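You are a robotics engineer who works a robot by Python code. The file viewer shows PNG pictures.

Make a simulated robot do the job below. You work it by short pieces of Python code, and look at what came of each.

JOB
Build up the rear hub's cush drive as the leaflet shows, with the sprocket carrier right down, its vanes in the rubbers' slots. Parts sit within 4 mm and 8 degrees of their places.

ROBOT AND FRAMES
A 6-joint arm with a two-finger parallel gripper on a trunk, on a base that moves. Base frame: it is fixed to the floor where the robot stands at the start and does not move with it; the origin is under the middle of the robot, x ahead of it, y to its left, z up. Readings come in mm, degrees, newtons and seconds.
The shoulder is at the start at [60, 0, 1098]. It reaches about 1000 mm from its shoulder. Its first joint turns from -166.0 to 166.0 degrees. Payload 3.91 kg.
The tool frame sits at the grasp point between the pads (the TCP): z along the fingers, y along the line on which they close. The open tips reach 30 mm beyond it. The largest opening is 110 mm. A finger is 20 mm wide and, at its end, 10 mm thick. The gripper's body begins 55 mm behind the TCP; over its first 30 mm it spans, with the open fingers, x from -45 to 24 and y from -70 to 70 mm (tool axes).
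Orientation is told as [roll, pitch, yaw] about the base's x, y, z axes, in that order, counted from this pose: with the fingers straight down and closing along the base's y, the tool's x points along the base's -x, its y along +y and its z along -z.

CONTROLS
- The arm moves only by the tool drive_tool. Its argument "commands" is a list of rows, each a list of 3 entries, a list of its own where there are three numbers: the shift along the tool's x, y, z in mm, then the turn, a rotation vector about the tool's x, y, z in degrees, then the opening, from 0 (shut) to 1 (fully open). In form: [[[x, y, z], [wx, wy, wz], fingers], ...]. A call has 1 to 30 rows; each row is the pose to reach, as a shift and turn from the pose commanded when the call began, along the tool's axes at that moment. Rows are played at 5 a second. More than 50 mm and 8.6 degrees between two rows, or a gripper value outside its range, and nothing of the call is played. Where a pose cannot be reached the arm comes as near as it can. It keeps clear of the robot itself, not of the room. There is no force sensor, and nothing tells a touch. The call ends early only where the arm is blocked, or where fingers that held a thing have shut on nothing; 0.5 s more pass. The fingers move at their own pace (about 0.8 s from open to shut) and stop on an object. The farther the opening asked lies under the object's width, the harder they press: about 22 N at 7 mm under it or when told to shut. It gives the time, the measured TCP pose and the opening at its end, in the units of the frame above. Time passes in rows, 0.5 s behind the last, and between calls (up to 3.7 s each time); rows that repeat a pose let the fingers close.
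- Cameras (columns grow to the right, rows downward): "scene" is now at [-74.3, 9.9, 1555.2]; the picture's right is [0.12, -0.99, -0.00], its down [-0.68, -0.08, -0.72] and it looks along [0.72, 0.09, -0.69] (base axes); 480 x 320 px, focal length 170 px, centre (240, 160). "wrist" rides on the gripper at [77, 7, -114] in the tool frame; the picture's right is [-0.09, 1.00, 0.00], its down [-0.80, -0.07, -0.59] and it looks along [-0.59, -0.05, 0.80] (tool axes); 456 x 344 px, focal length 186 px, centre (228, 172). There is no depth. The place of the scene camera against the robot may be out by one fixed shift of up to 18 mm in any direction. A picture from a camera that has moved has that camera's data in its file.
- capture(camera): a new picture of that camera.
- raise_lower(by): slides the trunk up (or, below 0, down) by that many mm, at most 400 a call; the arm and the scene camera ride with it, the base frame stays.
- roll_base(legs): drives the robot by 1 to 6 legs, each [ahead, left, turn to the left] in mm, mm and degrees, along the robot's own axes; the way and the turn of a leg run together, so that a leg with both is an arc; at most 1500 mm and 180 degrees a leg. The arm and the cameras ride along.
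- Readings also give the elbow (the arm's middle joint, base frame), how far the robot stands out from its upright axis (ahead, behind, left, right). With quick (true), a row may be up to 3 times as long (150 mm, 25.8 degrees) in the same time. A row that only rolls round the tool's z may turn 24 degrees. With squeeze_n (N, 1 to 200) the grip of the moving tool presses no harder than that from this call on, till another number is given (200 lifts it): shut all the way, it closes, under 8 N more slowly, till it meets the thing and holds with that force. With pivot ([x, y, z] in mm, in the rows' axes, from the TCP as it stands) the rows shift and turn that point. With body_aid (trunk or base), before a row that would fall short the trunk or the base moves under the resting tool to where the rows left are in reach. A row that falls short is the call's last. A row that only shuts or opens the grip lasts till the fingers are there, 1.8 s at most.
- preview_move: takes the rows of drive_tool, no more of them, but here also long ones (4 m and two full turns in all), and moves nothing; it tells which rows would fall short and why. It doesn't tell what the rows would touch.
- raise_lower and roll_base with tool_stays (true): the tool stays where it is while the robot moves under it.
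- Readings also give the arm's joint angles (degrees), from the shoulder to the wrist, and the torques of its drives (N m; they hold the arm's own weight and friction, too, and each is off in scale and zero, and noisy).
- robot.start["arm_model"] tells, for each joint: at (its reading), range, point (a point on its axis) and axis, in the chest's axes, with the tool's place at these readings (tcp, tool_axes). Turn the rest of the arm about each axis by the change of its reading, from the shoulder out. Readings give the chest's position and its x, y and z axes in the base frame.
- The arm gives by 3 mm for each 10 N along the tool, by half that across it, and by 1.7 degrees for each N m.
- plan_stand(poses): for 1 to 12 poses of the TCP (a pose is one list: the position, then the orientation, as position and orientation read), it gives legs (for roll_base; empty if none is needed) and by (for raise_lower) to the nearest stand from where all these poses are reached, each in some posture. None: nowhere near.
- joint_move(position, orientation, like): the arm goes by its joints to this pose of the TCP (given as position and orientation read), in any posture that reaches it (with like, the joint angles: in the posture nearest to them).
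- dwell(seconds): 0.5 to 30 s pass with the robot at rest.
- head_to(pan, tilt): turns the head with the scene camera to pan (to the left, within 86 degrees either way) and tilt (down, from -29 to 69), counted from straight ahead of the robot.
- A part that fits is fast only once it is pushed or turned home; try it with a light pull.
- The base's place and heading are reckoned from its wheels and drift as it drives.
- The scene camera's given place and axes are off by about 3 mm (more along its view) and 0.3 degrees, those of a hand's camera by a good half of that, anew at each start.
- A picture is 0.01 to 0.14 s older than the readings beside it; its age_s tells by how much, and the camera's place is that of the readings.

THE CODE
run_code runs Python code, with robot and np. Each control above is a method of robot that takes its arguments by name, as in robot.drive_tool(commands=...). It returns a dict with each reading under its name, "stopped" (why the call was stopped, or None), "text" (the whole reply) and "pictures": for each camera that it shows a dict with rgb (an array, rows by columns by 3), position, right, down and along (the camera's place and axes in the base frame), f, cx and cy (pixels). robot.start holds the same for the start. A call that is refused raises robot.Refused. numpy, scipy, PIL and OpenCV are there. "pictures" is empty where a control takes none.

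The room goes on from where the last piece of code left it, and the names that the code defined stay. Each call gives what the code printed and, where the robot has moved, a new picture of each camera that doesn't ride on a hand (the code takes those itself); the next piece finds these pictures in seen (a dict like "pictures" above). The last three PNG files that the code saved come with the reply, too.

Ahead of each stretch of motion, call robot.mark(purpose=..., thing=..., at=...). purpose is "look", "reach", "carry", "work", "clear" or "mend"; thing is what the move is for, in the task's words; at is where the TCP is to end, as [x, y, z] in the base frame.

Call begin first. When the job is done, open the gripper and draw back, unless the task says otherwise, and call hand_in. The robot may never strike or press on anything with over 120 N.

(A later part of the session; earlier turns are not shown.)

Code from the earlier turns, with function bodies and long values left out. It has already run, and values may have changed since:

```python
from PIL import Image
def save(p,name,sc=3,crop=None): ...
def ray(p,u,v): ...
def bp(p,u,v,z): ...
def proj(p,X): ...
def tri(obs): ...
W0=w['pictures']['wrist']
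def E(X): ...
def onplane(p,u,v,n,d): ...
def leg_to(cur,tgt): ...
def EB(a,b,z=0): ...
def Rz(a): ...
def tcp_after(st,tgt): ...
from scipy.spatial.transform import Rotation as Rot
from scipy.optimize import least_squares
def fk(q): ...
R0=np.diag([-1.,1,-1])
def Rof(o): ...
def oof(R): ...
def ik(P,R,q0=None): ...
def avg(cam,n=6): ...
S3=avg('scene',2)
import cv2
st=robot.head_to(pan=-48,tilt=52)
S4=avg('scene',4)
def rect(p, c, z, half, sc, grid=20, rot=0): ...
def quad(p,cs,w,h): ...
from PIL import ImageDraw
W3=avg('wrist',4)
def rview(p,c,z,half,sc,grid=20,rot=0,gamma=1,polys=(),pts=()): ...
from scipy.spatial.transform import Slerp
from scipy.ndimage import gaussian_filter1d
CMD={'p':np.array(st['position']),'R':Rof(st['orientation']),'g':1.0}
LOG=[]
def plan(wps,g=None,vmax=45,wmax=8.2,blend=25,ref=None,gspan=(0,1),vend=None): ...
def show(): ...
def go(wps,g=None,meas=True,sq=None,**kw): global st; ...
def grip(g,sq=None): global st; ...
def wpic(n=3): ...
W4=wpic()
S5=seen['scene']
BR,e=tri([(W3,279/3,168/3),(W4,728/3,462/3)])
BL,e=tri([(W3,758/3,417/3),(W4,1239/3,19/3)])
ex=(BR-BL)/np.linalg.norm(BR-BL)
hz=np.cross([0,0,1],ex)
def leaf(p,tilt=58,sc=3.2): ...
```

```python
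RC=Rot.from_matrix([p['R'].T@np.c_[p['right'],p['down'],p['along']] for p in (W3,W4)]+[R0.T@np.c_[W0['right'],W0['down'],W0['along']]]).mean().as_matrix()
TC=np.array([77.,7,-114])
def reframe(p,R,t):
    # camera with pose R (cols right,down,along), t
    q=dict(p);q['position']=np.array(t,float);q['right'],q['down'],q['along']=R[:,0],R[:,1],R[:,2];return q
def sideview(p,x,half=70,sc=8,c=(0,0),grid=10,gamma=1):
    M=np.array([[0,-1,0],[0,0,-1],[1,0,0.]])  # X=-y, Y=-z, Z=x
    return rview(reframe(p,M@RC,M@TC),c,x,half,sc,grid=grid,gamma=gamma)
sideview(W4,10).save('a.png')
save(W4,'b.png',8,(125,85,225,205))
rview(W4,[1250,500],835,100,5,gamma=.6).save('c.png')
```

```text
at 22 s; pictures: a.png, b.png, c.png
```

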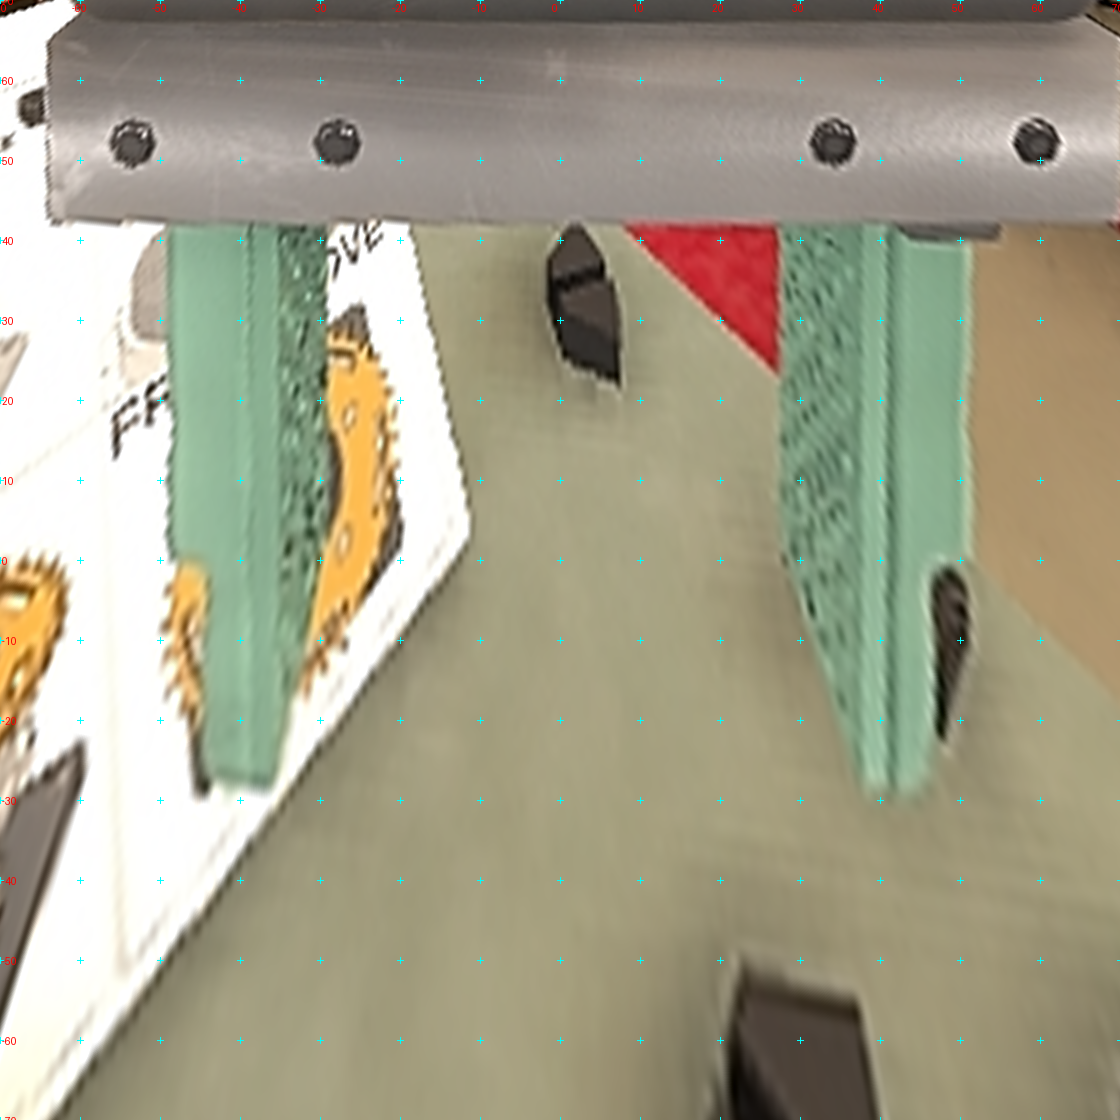

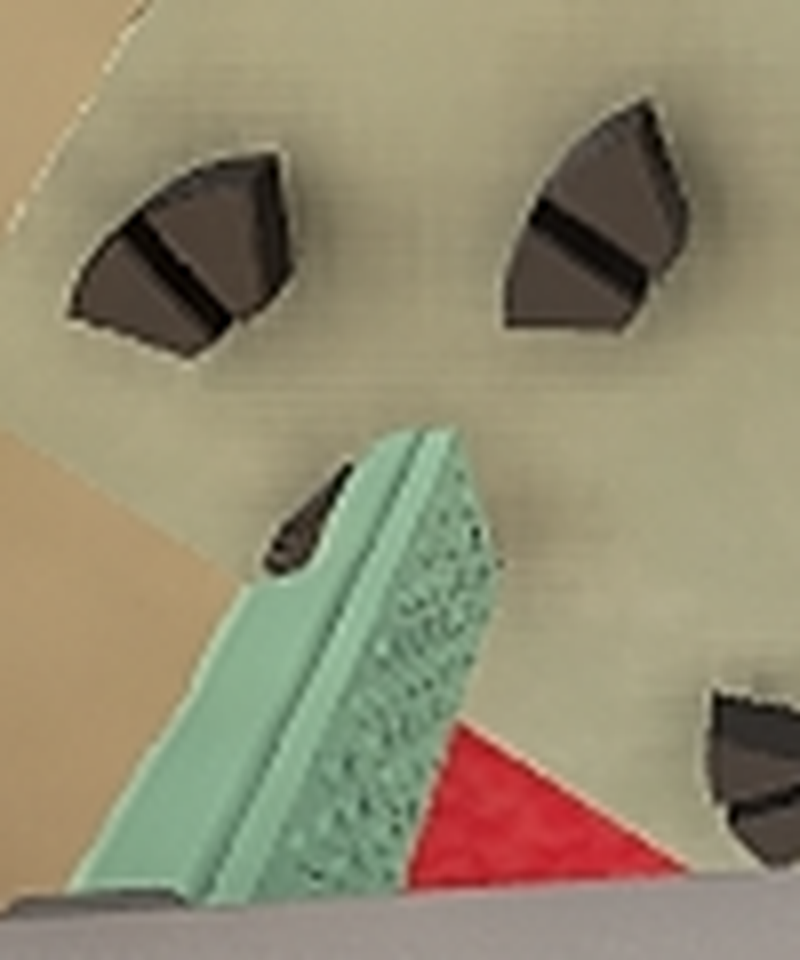

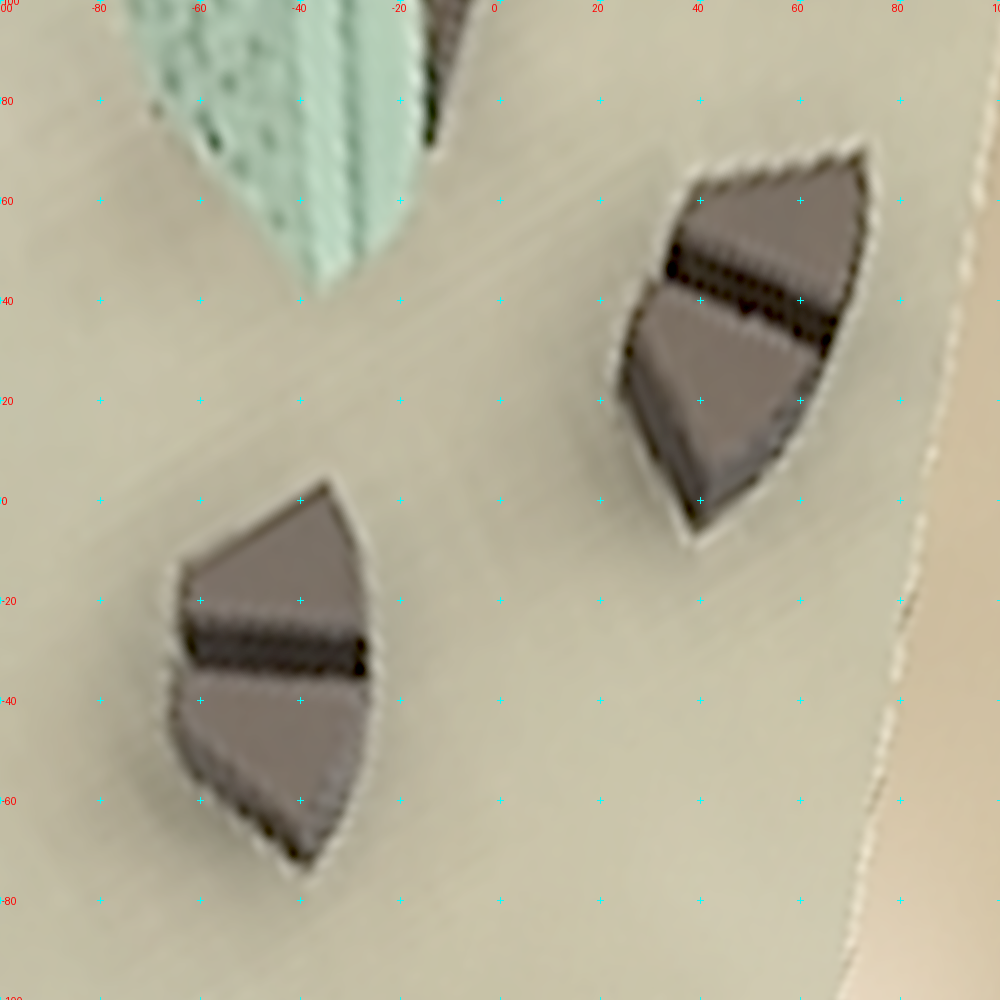

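```python
go([([1205,470,905],87)],g=0.55,meas=False)
W5=wpic();save(W5,'w.png',3)
print(W5['R'].T@(W5['position']-W5['tcp']))
rview(W5,[1205,470],835,60,8,grid=10,gamma=.6).save('a.png')
```

```text
8 rows t 24.5 p [1205.6, 472.7, 906.9] o [0.1, 0.1, 87.1] w 61.1 q [66.9, 50.7, 0.0, 85.8, 0.0, 43.4, 49.3] tq [-0.78, -15.72, -0.51, -4.26, -0.97, -0.21, -0.22] stop None
['head pan, tilt: [-48.0, 52.0]']
[  77.7    6.7 -114.8]
at 24 s; pictures: scene, w.png, a.png
```

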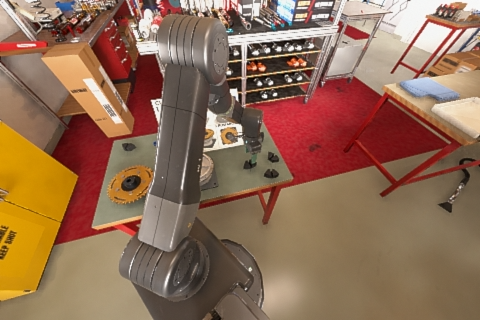

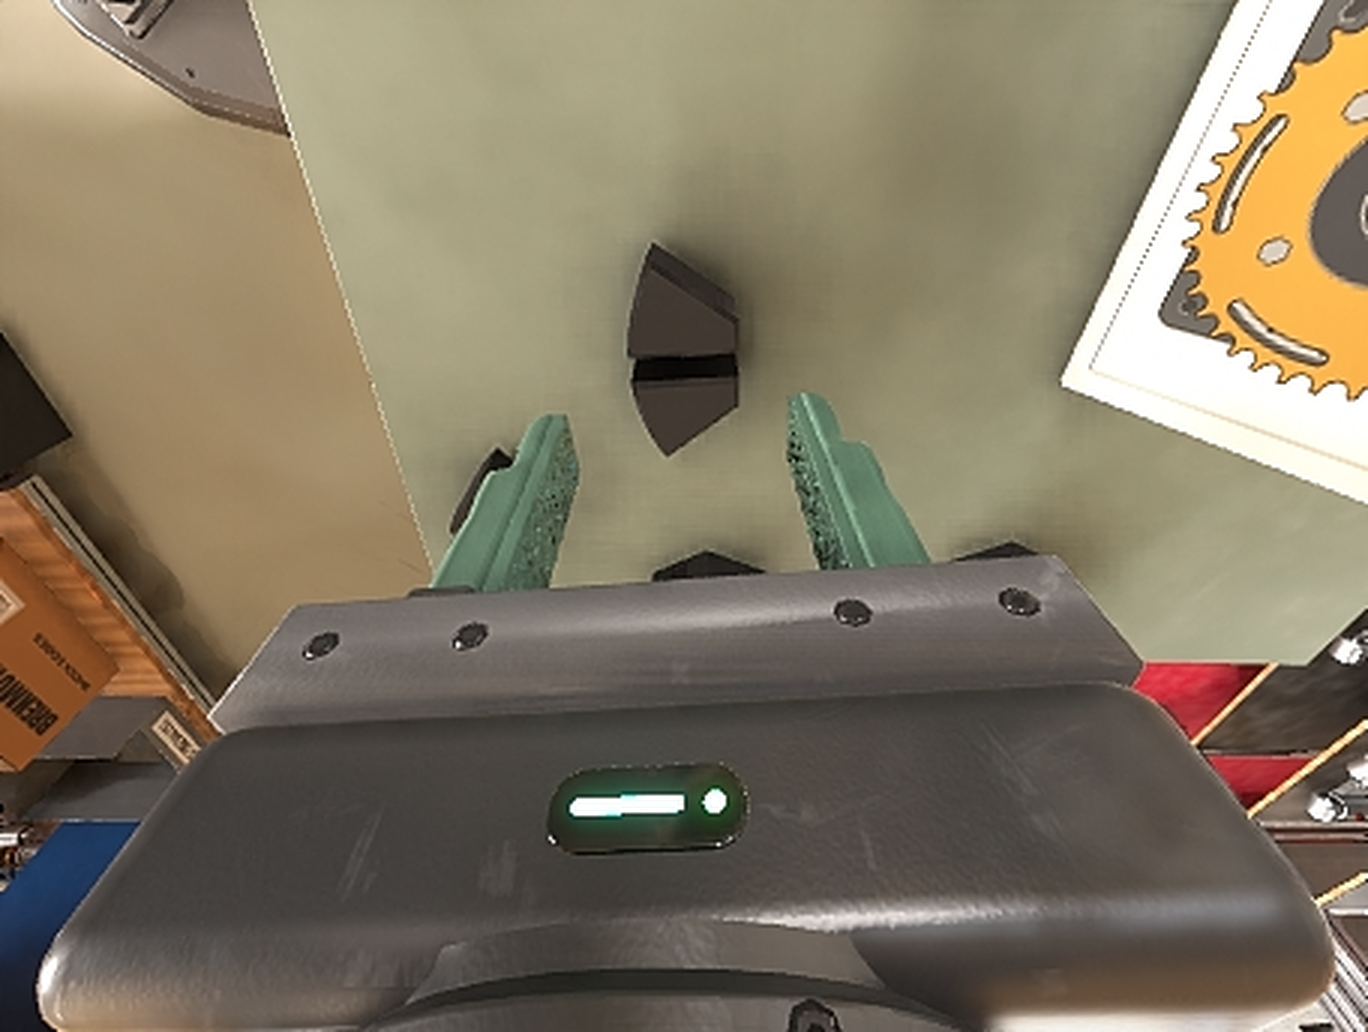

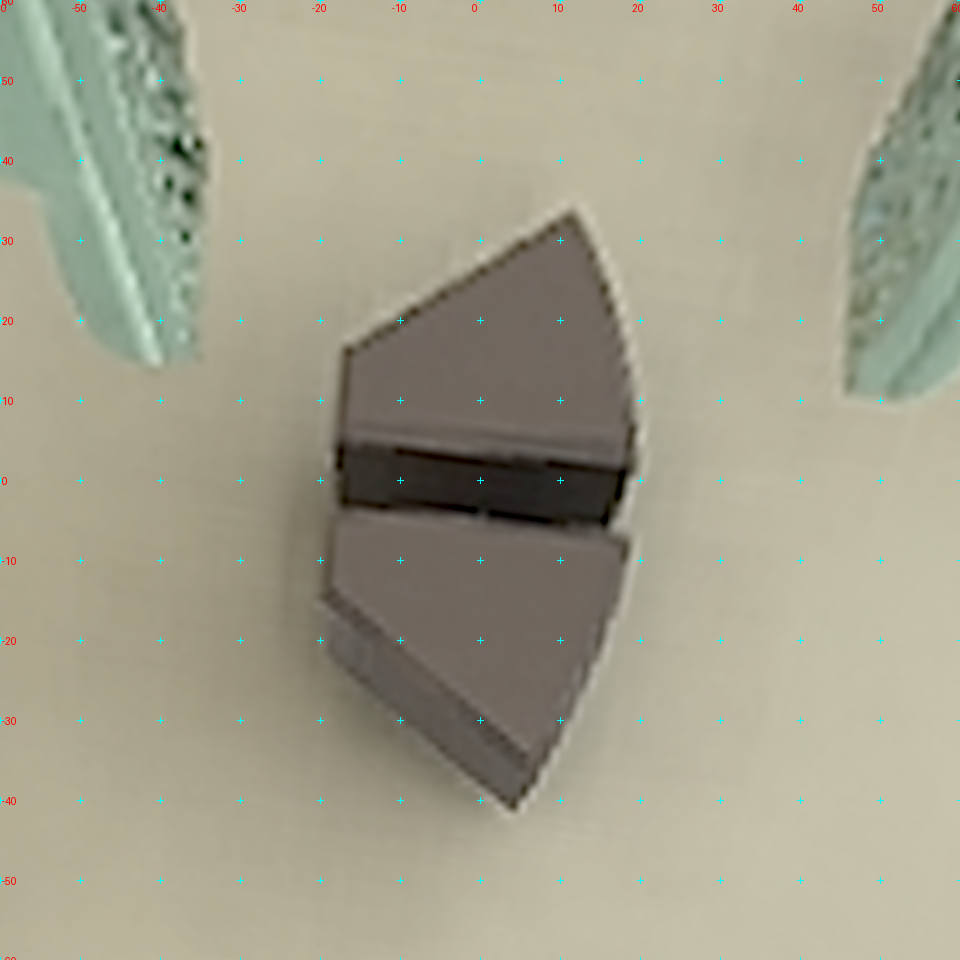

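```python
def rp(p,c,z,dx,dy):
    uv=proj(p,[c[0]+dx,c[1]+dy,z]);return (p,uv[0],uv[1])
print('BR',*tri([(W3,279/3,168/3),(W4,728/3,462/3),(W5,1060/3,384/3)]))
print('farcorner',*tri([(W3,38/3,332/3),(W5,1308/3,665/3)]))
print('rub far outer',*tri([rp(W4,(1250,500),835,-35,4),rp(W5,(1205,470),835,11.6,33.8)]))
print('rub far inner',*tri([rp(W4,(1250,500),835,-64,-13),rp(W5,(1205,470),835,-17,16.4)]))
print('rub bot outer',*tri([rp(W4,(1250,500),835,-38.5,-74),rp(W5,(1205,470),835,4.3,-41.5)]))
H0=(1151.5,211)
print('plate hole',*tri([rp(W3,H0,905,-44.4,74.8),rp(W4,H0,905,-32.2,87.2)]))
print('flange hole',*tri([rp(W3,H0,905,-12.8,76.1),rp(W4,H0,905,-8.7,79.5)]))
print('rib end',*tri([rp(W3,H0,905,-47,49),rp(W4,H0,905,-45,49.5)]))
for z in (805,810,815):
    for p,pts in ((W3,[(905,3),(1267,298)]),(W4,[(582,3),(346,393)]),(W5,[(248,3),(430,570)])):
        a,b=[bp(p,u/3,v/3,z) for u,v in pts];print(z,a,b,(a[0]+(b[0]-a[0])*(450-a[1])/(b[1]-a[1])).round(1))
save(W4,'a.png',9,(225,0,375,85))
rview(W3,[1055,615],840,60,8,grid=10,gamma=.6).save('b.png')
save(S5,'c.png',14,(165,140,230,205))
```

```text
BR [1052.9  510.9  803.6] [array([0.4, 0.4]), array([-0.5, -0.2]), array([0.6, 0.4])]
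farcorner [858.2 720.3 803.7] [array([-0.1, -0. ]), array([ 0., -0.])]
rub far outer [1215.6  500.3  841.9] [array([-0. , -0.2]), array([0.3, 0.4])]
rub far inner [1188.1  480.1  849.4] [array([-0. , -0.4]), array([0.5, 0.6])]
rub bot outer [1210.7  431.8  815.1] [array([-0.1,  0. ]), array([ 0.1, -0.2])]
plate hole [1090.2  295.6  817.8] [array([ 0.2, -0.1]), array([0. , 0.2])]
flange hole [1136.4  289.5  882. ] [array([ 0.2, -0.2]), array([0. , 0.3])]
rib end [1103.6  259.9  898.4] [array([ 0.3, -0.2]), array([0. , 0.4])]
805 [1276.1  122.9  805. ] [1211.  -261.2  805. ] 1331.5
805 [1307.   302.6  805. ] [1363.2  631.1  805. ] 1332.2
805 [1315.7  355.5  805. ] [1352.9  570.7  805. ] 1332.0
810 [1275.1  124.1  810. ] [1210.7 -255.9  810. ] 1330.3
810 [1306.1  302.6  810. ] [1361.7  627.5  810. ] 1331.3
810 [1312.9  356.4  810. ] [1349.3  566.7  810. ] 1329.1
815 [1274.1  125.3  815. ] [1210.4 -250.7  815. ] 1329.1
815 [1305.3  302.7  815. ] [1360.2  623.9  815. ] 1330.5
815 [1310.1  357.4  815. ] [1345.6  562.6  815. ] 1326.2
at 24 s; pictures: a.png, b.png, c.png
```

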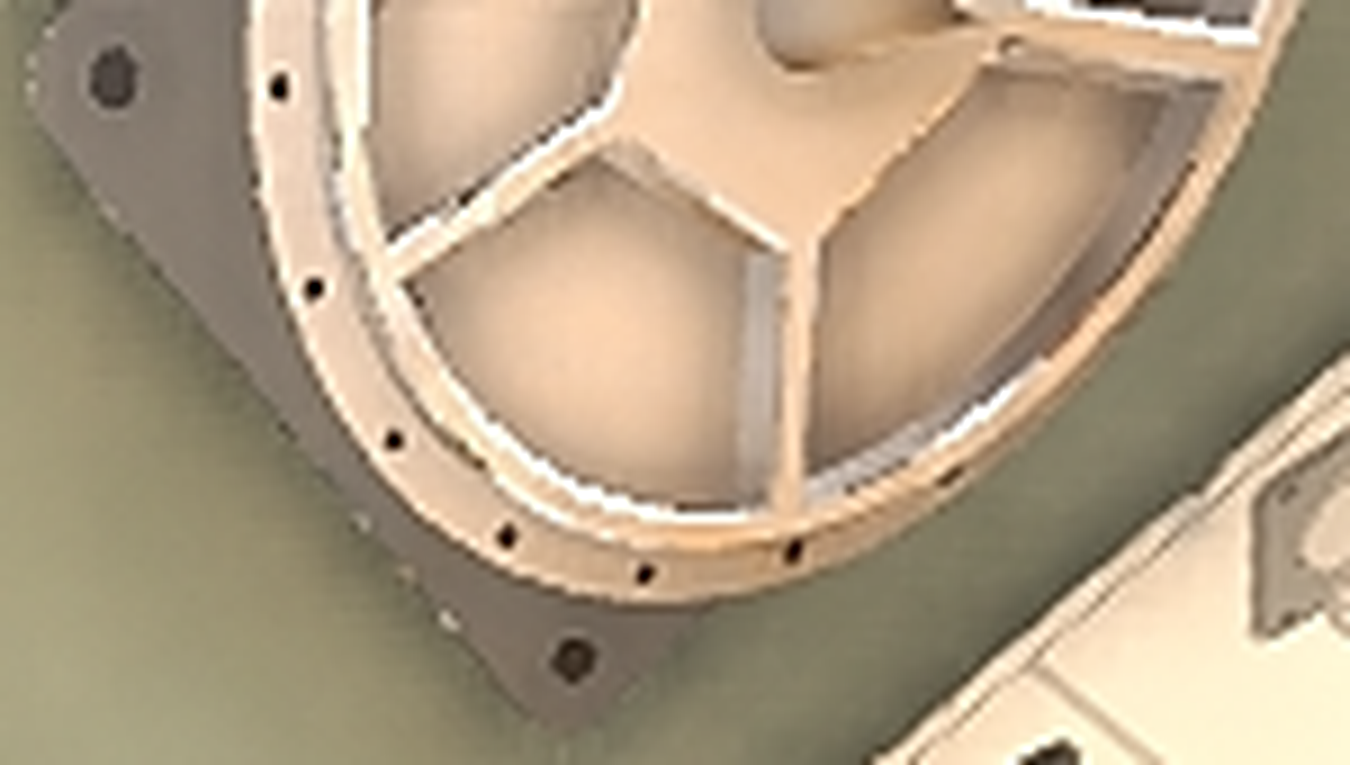

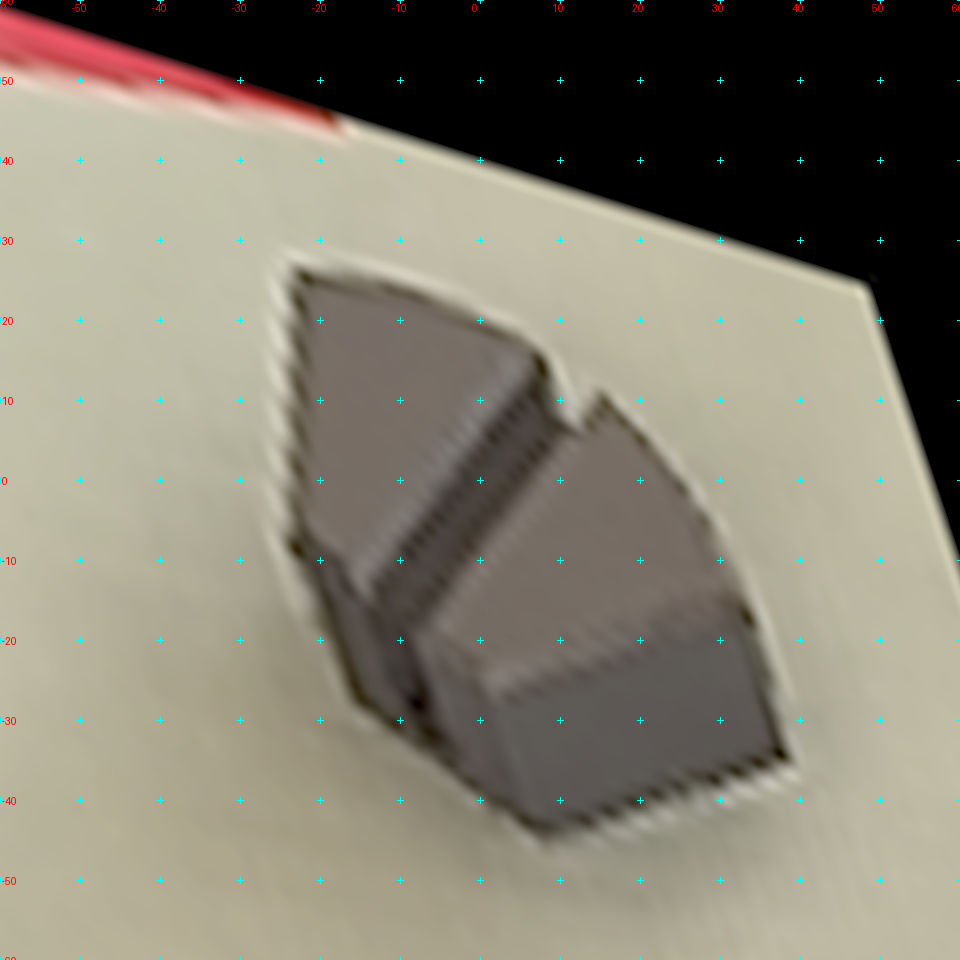

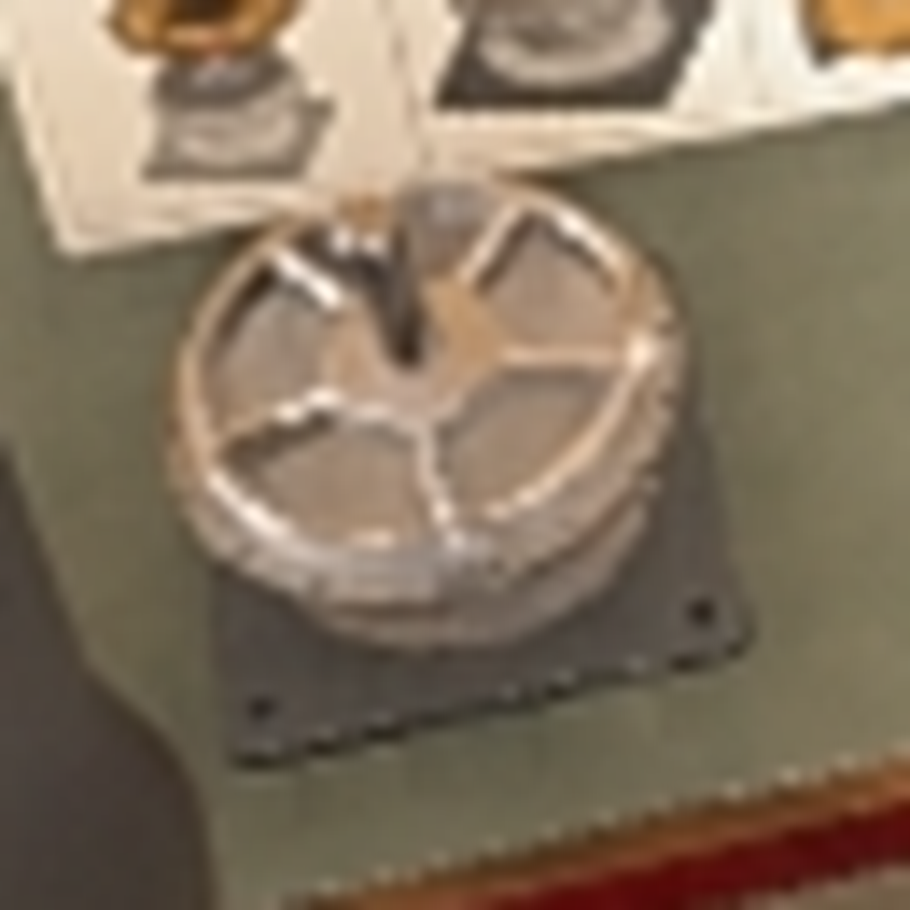

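```python
from scipy.spatial import ConvexHull
from scipy.ndimage import map_coordinates
TCAL=np.array([75.8,8.1,-113.0])
def tcp_est(p):
    return 0.5*(p['tcp']+p['position0']-p['R']@TC)
def cal(p):
    if 'position0' not in p: p['position0']=np.array(p['position'])
    p['position']=tcp_est(p)+p['R']@TCAL;return p
for p in (W3,W4,W5): cal(p)
XC=46.3 # grip centre's distance from the hub axis
def rub_outline(a,ro,s,n=15):
    al=np.radians(36);yi=a*np.tan(al)-s/np.cos(al);b=al-np.arcsin(s/ro)
    t=np.linspace(-b,b,n)
    return np.r_[[[a,-yi]],np.c_[ro*np.cos(t),ro*np.sin(t)],[[a,yi]]]-[XC,0]
def rub_pts(x,y,z,phi,shape,tilt=(0,0)):
    a,ro,s,h=shape;o=rub_outline(a,ro,s)
    P=np.r_[np.c_[o,np.zeros(len(o))],np.c_[o,np.full(len(o),-h)]]
    return P@(Rot.from_rotvec(np.radians([*tilt,0])).as_matrix()@Rz(phi)).T+[x,y,z]   # z = top
def hull_samples(uv,step=1.5,margin=1.2):
    hv=uv[ConvexHull(uv).vertices];out=[];nn=[]
    for A,B in zip(hv,np.roll(hv,-1,0)):
        L=np.linalg.norm(B-A);d=(B-A)/L;k=max(1,int(L/step))
        for t in (np.arange(k)+.5)/k: out.append(A+d*L*t);nn.append([d[1],-d[0]])
    return np.array(out),np.array(nn)
def sdist(uv,pts):
    eq=ConvexHull(uv).equations;return (pts@eq[:,:2].T+eq[:,2]).max(1)
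def find_edges(img,pts,nn,rng,thr,sign=1):
    t=np.arange(-rng,rng+.01,.1);Q=pts[:,None]+t[None,:,None]*nn[:,None]
    v=map_coordinates(img,[Q[...,1]-.5,Q[...,0]-.5],order=3,mode='nearest')
    g=gaussian_filter1d(v,4,axis=1,order=1,mode='nearest')*10
    g=np.abs(g) if sign==0 else g*sign
    k=g.argmax(1);ok=(g.max(1)>thr)&(k>2)&(k<len(t)-3)
    E_=pts+t[k][:,None]*nn
    ok&=(E_[:,0]>2)&(E_[:,0]<img.shape[1]-2)&(E_[:,1]>2)&(E_[:,1]<img.shape[0]-2)
    return E_,ok
def grip_free(p,pts,m=2.0):
    q=reframe(p,RC,TCAL);w_=p.get('w',110)/2;ok=pts[:,1]<202-(pts[:,0]-100)*0.064-3
    for sg in (1,-1):
        for (t_,z1) in ((10,30),(14,0)):
            B=np.array([[x,sg*y,z] for x in (-10,10) for y in (w_,w_+t_) for z in (-55,z1)])
            ok&=sdist(proj(q,B),pts)>m
    return ok
def overlay(p,uvs,pts,name,sc=8,gamma=.7,pad=14):
    al=np.vstack(uvs);lo=np.maximum(al.min(0)-pad,0).astype(int);hi=np.minimum(al.max(0)+pad,p['rgb'].shape[1::-1]).astype(int)
    sc=min(sc,int(1400/max(hi-lo)))
    im=Image.fromarray((255*(p['rgb']/255.)**gamma).astype(np.uint8)).crop((*lo,*hi));im=im.resize((im.width*sc,im.height*sc),Image.BICUBIC);d=ImageDraw.Draw(im)
    for uv in uvs: d.line([tuple(x) for x in (uv-lo)*sc],fill=(0,200,255))
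    for x,y in (np.reshape(pts,(-1,2))-lo)*sc: d.ellipse([x-1.5,y-1.5,x+1.5,y+1.5],fill=(255,0,0))
    im.save(name);return lo,sc
def rub_lines(p,P):
    uv=proj(p,P);n=len(uv)//2
    return [np.r_[uv[:n],uv[:1]],np.r_[uv[n:],uv[n:n+1]]]
ZT=804.
views=[(W5,[1205,471,-4]),(W4,[1205,472,-3]),(W4,[1301,540,-24]),(W3,[1053,620,52])]
x=np.r_[27.5,65,3,27,np.ravel([v[1] for v in views])]
for it,rng in enumerate((4,2.5,2)):
    obs=[]
    for i,(p,_) in enumerate(views):
        X=x[4+3*i:7+3*i];s_,n_=hull_samples(proj(p,rub_pts(X[0],X[1],ZT+x[3],X[2],x[:4])))
        e_,ok=find_edges(p['rgb'][...,1].astype(float),s_,n_,rng,15);obs.append(e_[ok&grip_free(p,e_)])
    f=lambda x:np.r_[np.concatenate([sdist(proj(p,rub_pts(x[4+3*i],x[5+3*i],ZT+x[3],x[6+3*i],x[:4])),obs[i]) for i,(p,_) in enumerate(views)]),(x[1]-65)*.3]
    so=least_squares(f,x,loss='soft_l1',f_scale=.3);x=so.x
print(x,np.std(so.fun))
overlay(W5,rub_lines(W5,rub_pts(x[4],x[5],ZT+x[3],x[6],x[:4])),obs[0],'a.png',12,gamma=.5)
overlay(W3,rub_lines(W3,rub_pts(x[13],x[14],ZT+x[3],x[15],x[:4])),obs[3],'b.png',14,gamma=.5)
print(tcp_est(W5),CMD['p'])
```

```text
[  27.9   66.8    3.6   26.9 1203.4  471.9   -4.6 1202.3  470.6   -4.6
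 1298.8  543.3  -25.3 1051.3  616.6   54. ] 0.28872947598172843
[1205.7  472.3  907.3] [1205.  470.  905.]
at 24 s; pictures: a.png, b.png
```

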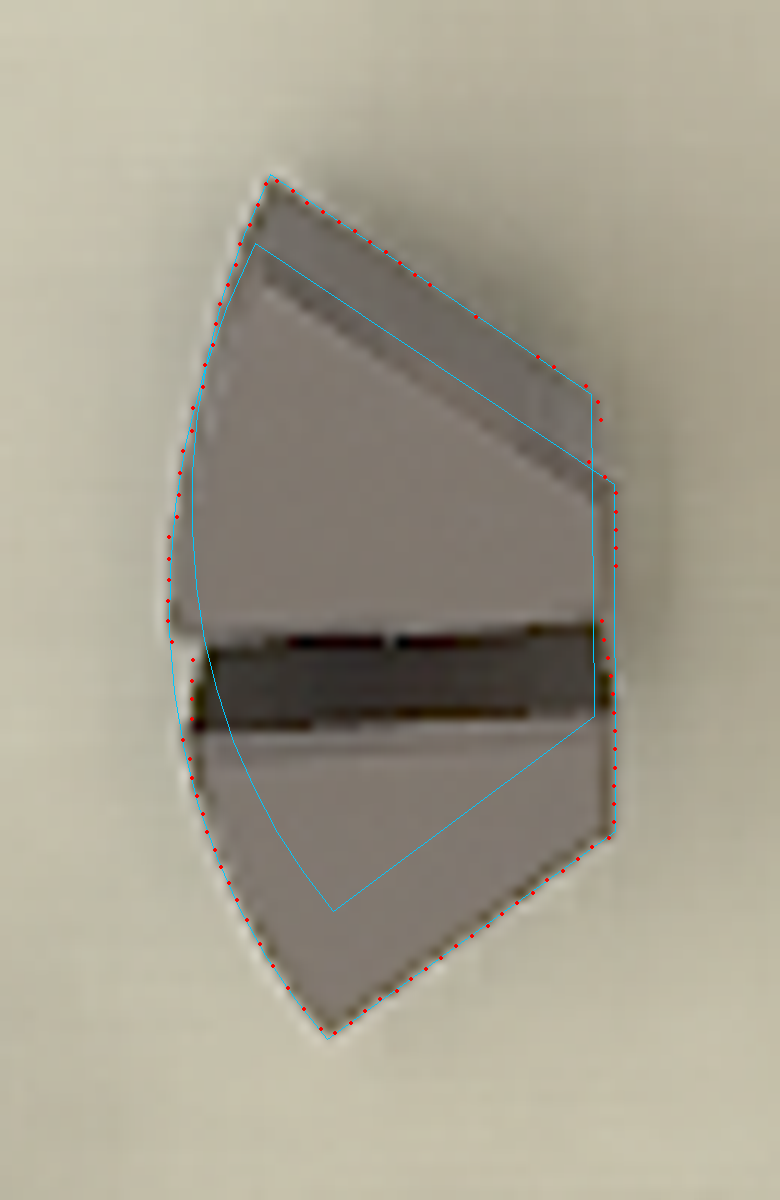

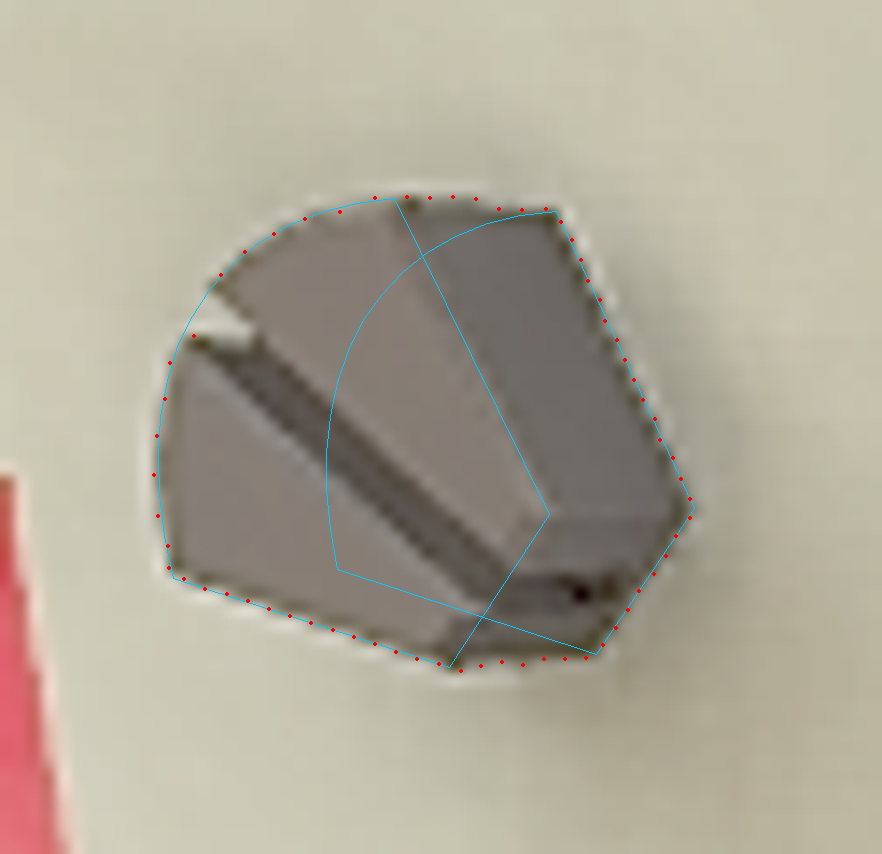

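```python
RS=x[:4].copy();XC=(RS[0]+RS[1])/2
def blob(p,uv,r=3):
    g=p['rgb'].astype(float).mean(2);u,v=uv
    for it in range(3):
        i0,j0=int(v),int(u)
        if i0-r<0 or j0-r<0 or i0+r+1>g.shape[0] or j0+r+1>g.shape[1]: return None
        w_=g[i0-r:i0+r+1,j0-r:j0+r+1];bg=np.median(w_)
        if w_.min()>0.55*bg: return None
        m=np.clip(0.75*bg-w_,0,None);J,I=np.meshgrid(np.arange(j0-r,j0+r+1)+.5,np.arange(i0-r,i0+r+1)+.5)
        m*=np.hypot(J-u,I-v)<r+.5
        if m.sum()==0: return None
        u,v=(m*J).sum()/m.sum(),(m*I).sum()/m.sum()
    return np.array([u,v])
def holes(cx,cy,z,r,a0):
    a=np.radians(a0+20*np.arange(18));return np.c_[cx+r*np.cos(a),cy+r*np.sin(a),np.full(18,z)]
h=np.array([1150.5,211,882,80.3,0.5])
for it in range(2):
    ob=[(p,k,blob(p,uv,2)) for p in (W3,W4) for k,uv in enumerate(proj(p,holes(*h)))];ob=[o for o in ob if o[2] is not None]
    so=least_squares(lambda h:np.concatenate([proj(p,holes(*h)[k])-uv for p,k,uv in ob]),h,loss='soft_l1',f_scale=.3);h=so.x
print(h,len(ob),np.std(so.fun))
def circ(c,z,r,n=73):
    a=np.linspace(0,2*np.pi,n);return np.c_[c[0]+r*np.cos(a),c[1]+r*np.sin(a),np.full(n,z)]
def pocket(c,z,ang,sh):
    o=rub_outline(*sh)+[XC,0];o=np.r_[o,o[:1]]
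    return np.c_[o,np.zeros(len(o))]@Rz(ang).T+[c[0],c[1],z]
PS=(27,68,2.5);zt=h[2]+16
for p,n in ((W3,'a.png'),(W4,'b.png')):
    L=[proj(p,pocket(h,z,26.5+72*k,PS)) for k in range(5) for z in (zt,zt-16)]+[proj(p,circ(h,zt,74)),proj(p,circ(h,zt,8.5)),proj(p,circ(h,zt+62,8.5))]
    overlay(p,L,[o[2] for o in ob if o[0] is p],n,11,gamma=1.8)
```

```text
[1148.9  207.5  872.    82.3    0.4] 25 0.29204955035534025
at 24 s; pictures: a.png, b.png
```

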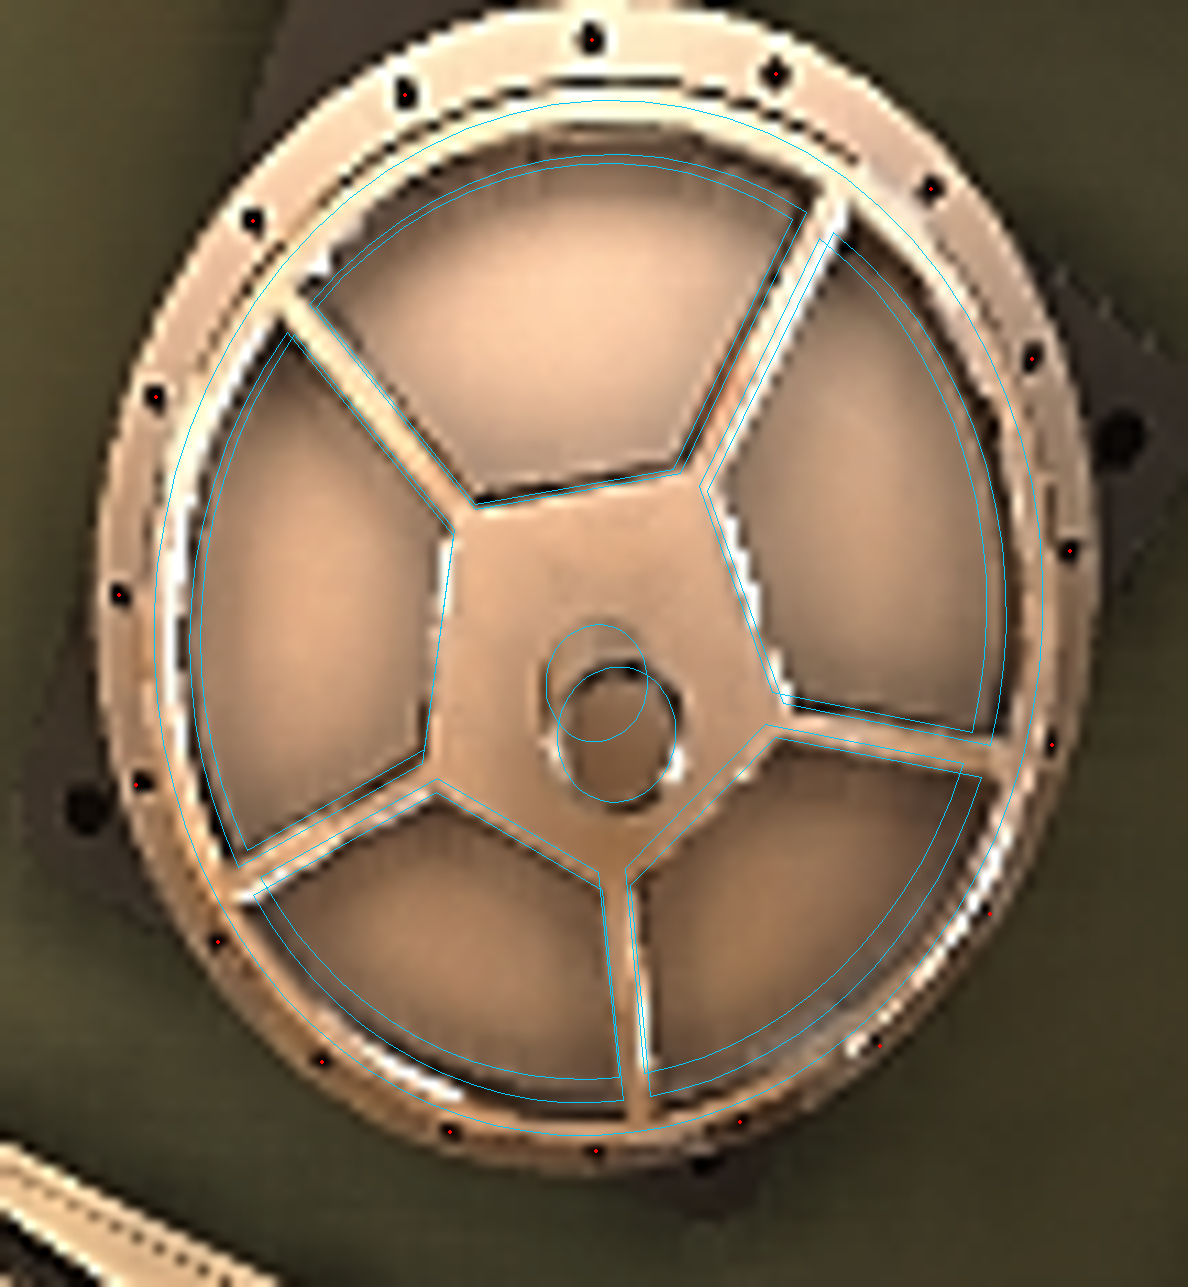

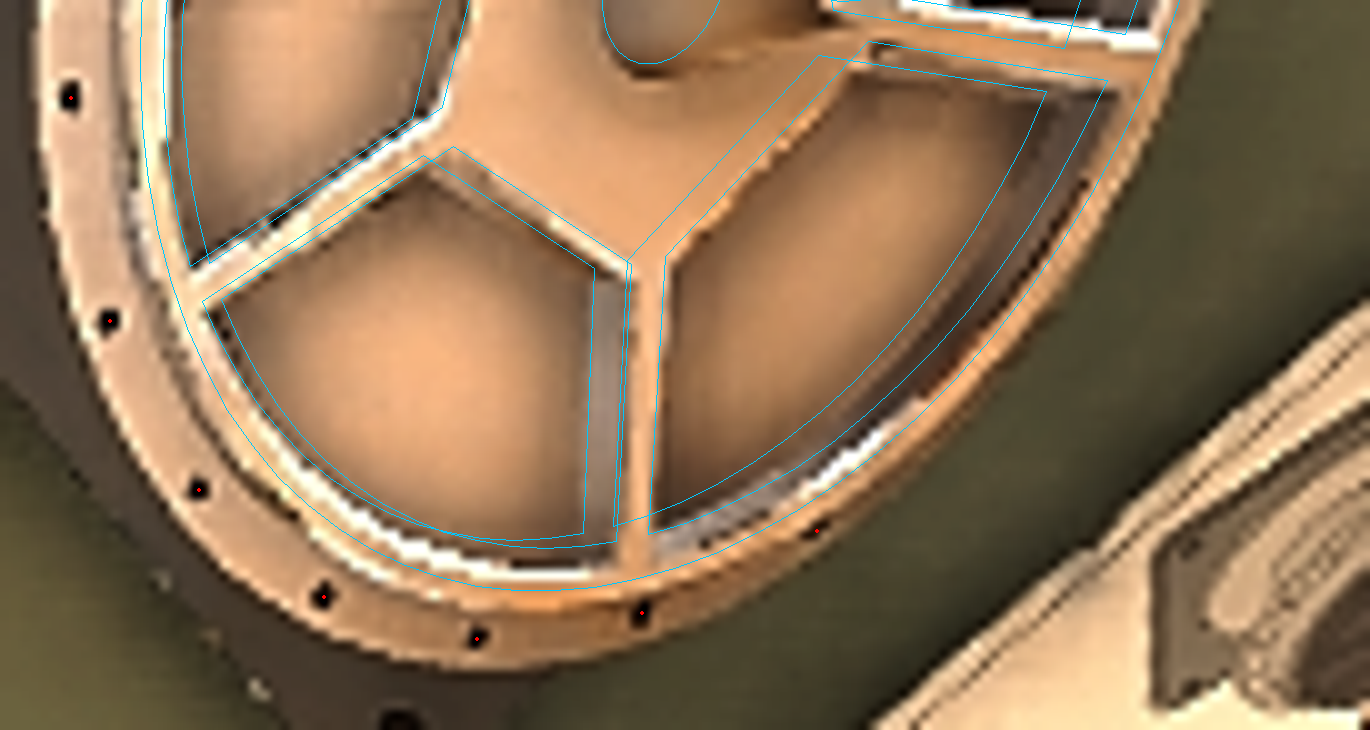

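```python
def fit_rub(p,x0,z=None,free_z=False,tilt=False,rngs=(5,3,2),name=None,thr=15):
    z=ZT+RS[3] if z is None else z
    x=np.r_[x0[0],x0[1],z,x0[2],0,0.]
    for rng in rngs:
        s_,n_=hull_samples(proj(p,rub_pts(*x[:4],RS,x[4:])))
        e_,ok=find_edges(p['rgb'][...,1].astype(float),s_,n_,rng,thr);o=e_[ok&grip_free(p,e_)]
        f=lambda x:np.r_[sdist(proj(p,rub_pts(*x[:4],RS,x[4:])),o),(x[2]-z)*(0.02 if free_z else 50),x[4:]*(0.1 if tilt else 50)]
        so=least_squares(f,x,loss='soft_l1',f_scale=.3);x=so.x
    if name: overlay(p,rub_lines(p,rub_pts(*x[:4],RS,x[4:])),o,name,9,gamma=.6,pad=25)
    print('rub',x,len(o),round(np.std(so.fun),2));return x
def rel(p,T):  # commanded point for a target measured in picture p
    return p['cmd']+np.array(T)-tcp_est(p)
def wp():
    p=cal(wpic());p['cmd']=CMD['p'].copy();p['cmdyaw']=oof(CMD['R'])[2];print('est-cmd',tcp_est(p)-p['cmd'],oof(p['R'])-oof(CMD['R']));return p
def intool(p):
    q=reframe(p,R0@RC,R0@TCAL);return q   # frame with z up, as at yaw 0
W5['cmd']=CMD['p'].copy()
r4=fit_rub(W5,[1204,472,-4.6])
go([(rel(W5,[r4[0],r4[1],851.5]),r4[3]+90-.1)],meas=False,vmax=30)
W6=wp();fit_rub(W6,[1204,472,-4.6],free_z=True,name='a.png')
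save(W6,'w.png',3)
```

```text
rub [1204.4  471.8  830.9   -4.5   -0.     0. ] 98 0.36
4 rows t 25.6 p [1204.1, 470.9, 851.8] o [0.3, 0.0, 85.3] w 61.1 q [66.7, 56.8, 0.0, 85.7, 0.3, 37.1, 51.1] tq [0.49, -15.36, -0.71, -3.62, -0.67, -0.23, -0.26] stop None
['head pan, tilt: [-48.0, 52.0]']
est-cmd [0.2 1.  3.3] [ 0.3  0.  -0.1]
rub [1204.1  472.   828.7   -4.5    0.     0. ] 111 0.33
at 26 s; pictures: scene, a.png, w.png
```

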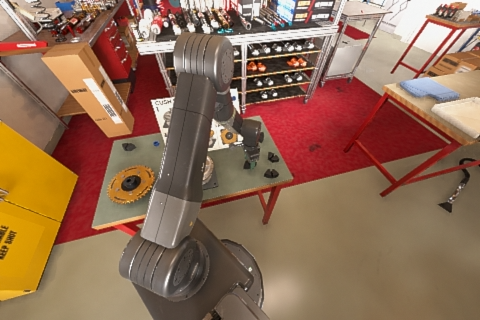

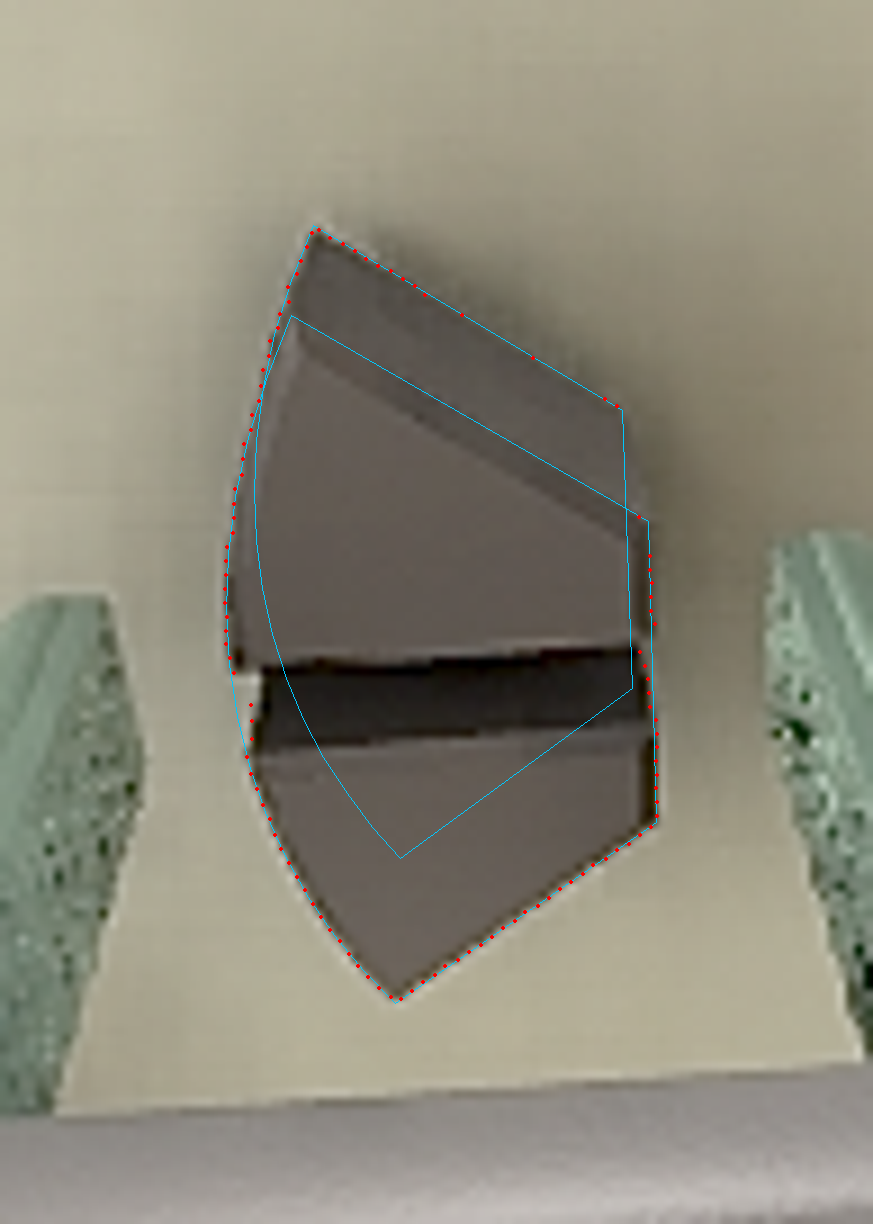

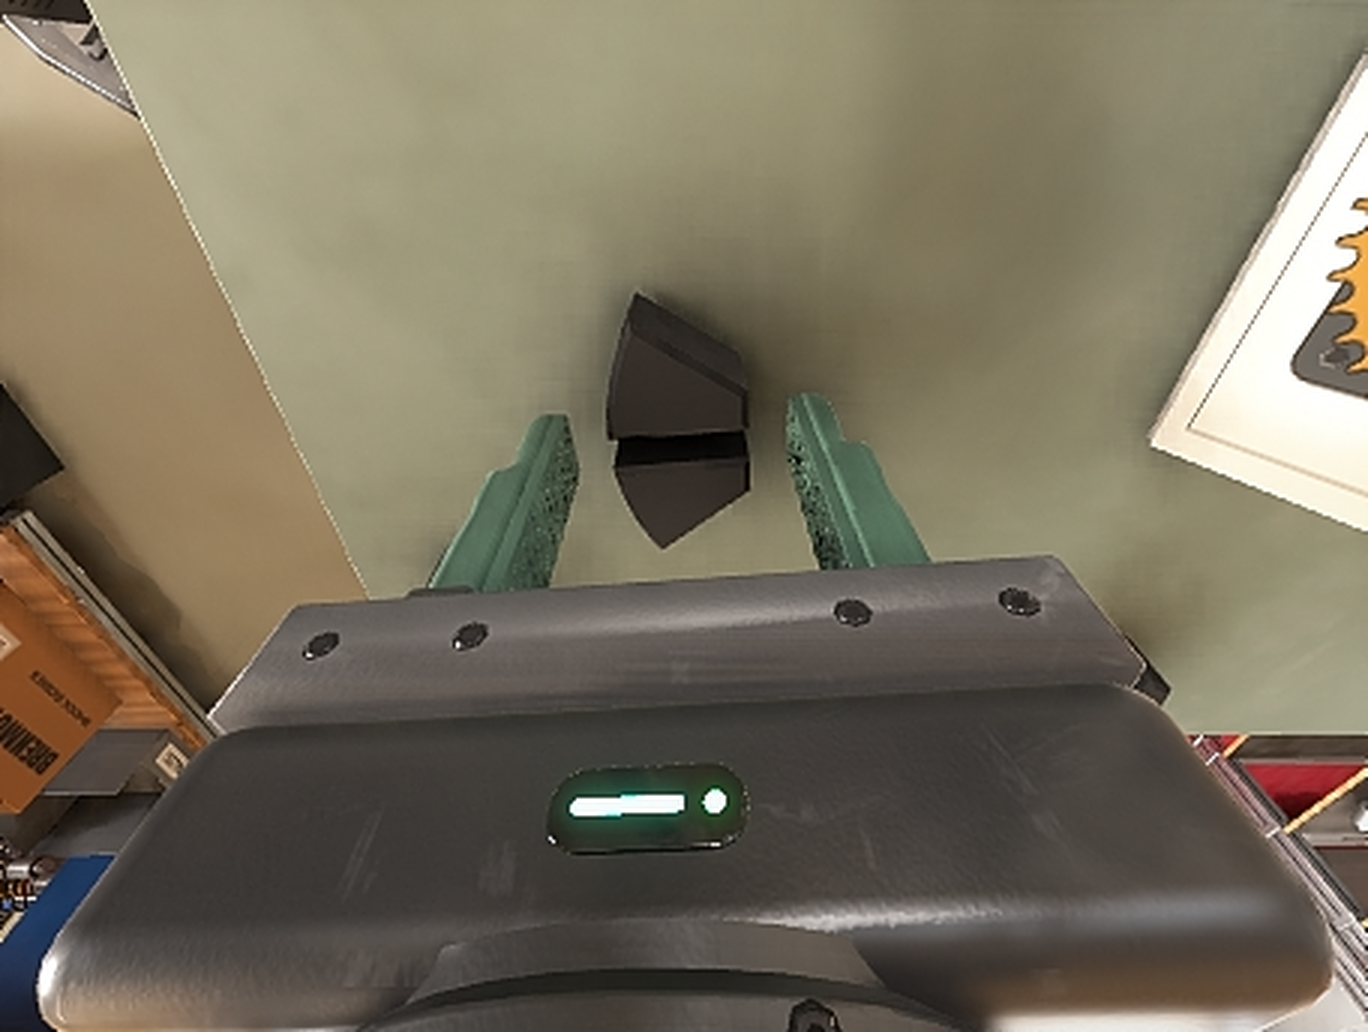

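```python
def rub_pts2(x,y,z,phi,sh,tilt=(0,0)):
    a,ro,s,h,c,cb=sh;o=rub_outline(a,ro,s);oc=rub_outline(a+c,ro-c,s+c);ob_=rub_outline(a+cb,ro-cb,s+cb);n=len(o)
    P=np.r_[np.c_[oc,np.zeros(n)],np.c_[o,np.full(n,-c)],np.c_[o,np.full(n,-h+cb)],np.c_[ob_,np.full(n,-h)]]
    return P@(Rot.from_rotvec(np.radians([*tilt,0])).as_matrix()@Rz(phi)).T+[x,y,z]
print(tcp_est(W5)-tcp_est(W6),W5['cmd']-W6['cmd'])
print('BR',*tri([(W6,1148/3,445/3),(W5,1060/3,384/3)]))
def line_z(ps,A,B):
    out=[]
    for p in ps:
        X=np.linspace(A,B,200);uv=proj(p,X);d=uv[1]-uv[0];d/=np.linalg.norm(d);nn=np.tile([d[1],-d[0]],(200,1))
        im=p['rgb'].astype(float);e_,ok=find_edges(im[...,1]-im[...,0],uv,nn,4,4,0);ok&=grip_free(p,e_);out.append(e_[ok])
    def f(x):
        return np.concatenate([[ (bp(p,u,v,x[2])-[x[0],450,0])@[np.cos(x[1]),-np.sin(x[1]),0] for u,v in o] for p,o in zip(ps,out)])
    so=least_squares(f,[1332,.17,805],loss='soft_l1',f_scale=.5);print(so.x,np.degrees(so.x[1]),[len(o) for o in out],np.median(abs(so.fun)))
A_=np.array([1332-0.172*600,-150,805]);B_=np.array([1332+.172*150,600,805])
line_z([W5,W6],B_,A_+[.172*450,450,0]);line_z([W4,W6],B_,A_+[.172*450,450,0])
im=Image.new('RGB',(1400,700));im.paste(rview(W5,[1204,472],830,50,7,grid=10,gamma=.6),(0,0));im.paste(rview(W6,[1204,472],830,50,7,grid=10,gamma=.6),(700,0));im.save('a.png')
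print(W5['position'],W6['position'])
```

```text
[ 1.8  1.9 54.7] [ 1.3  0.5 55.8]
BR [1054.7  510.3  805.3] [array([ 0.1, -0. ]), array([-0.1,  0. ])]
[1333.2    0.2  798.4] 9.524071652680426 [131, 27] 0.16164175695289495
[1332.2    0.2  799.7] 9.520681550792922 [188, 27] 0.2726325559765482
[1194.   397.2 1020.4] [1190.2  395.5  965.6]
at 26 s; pictures: a.png
```

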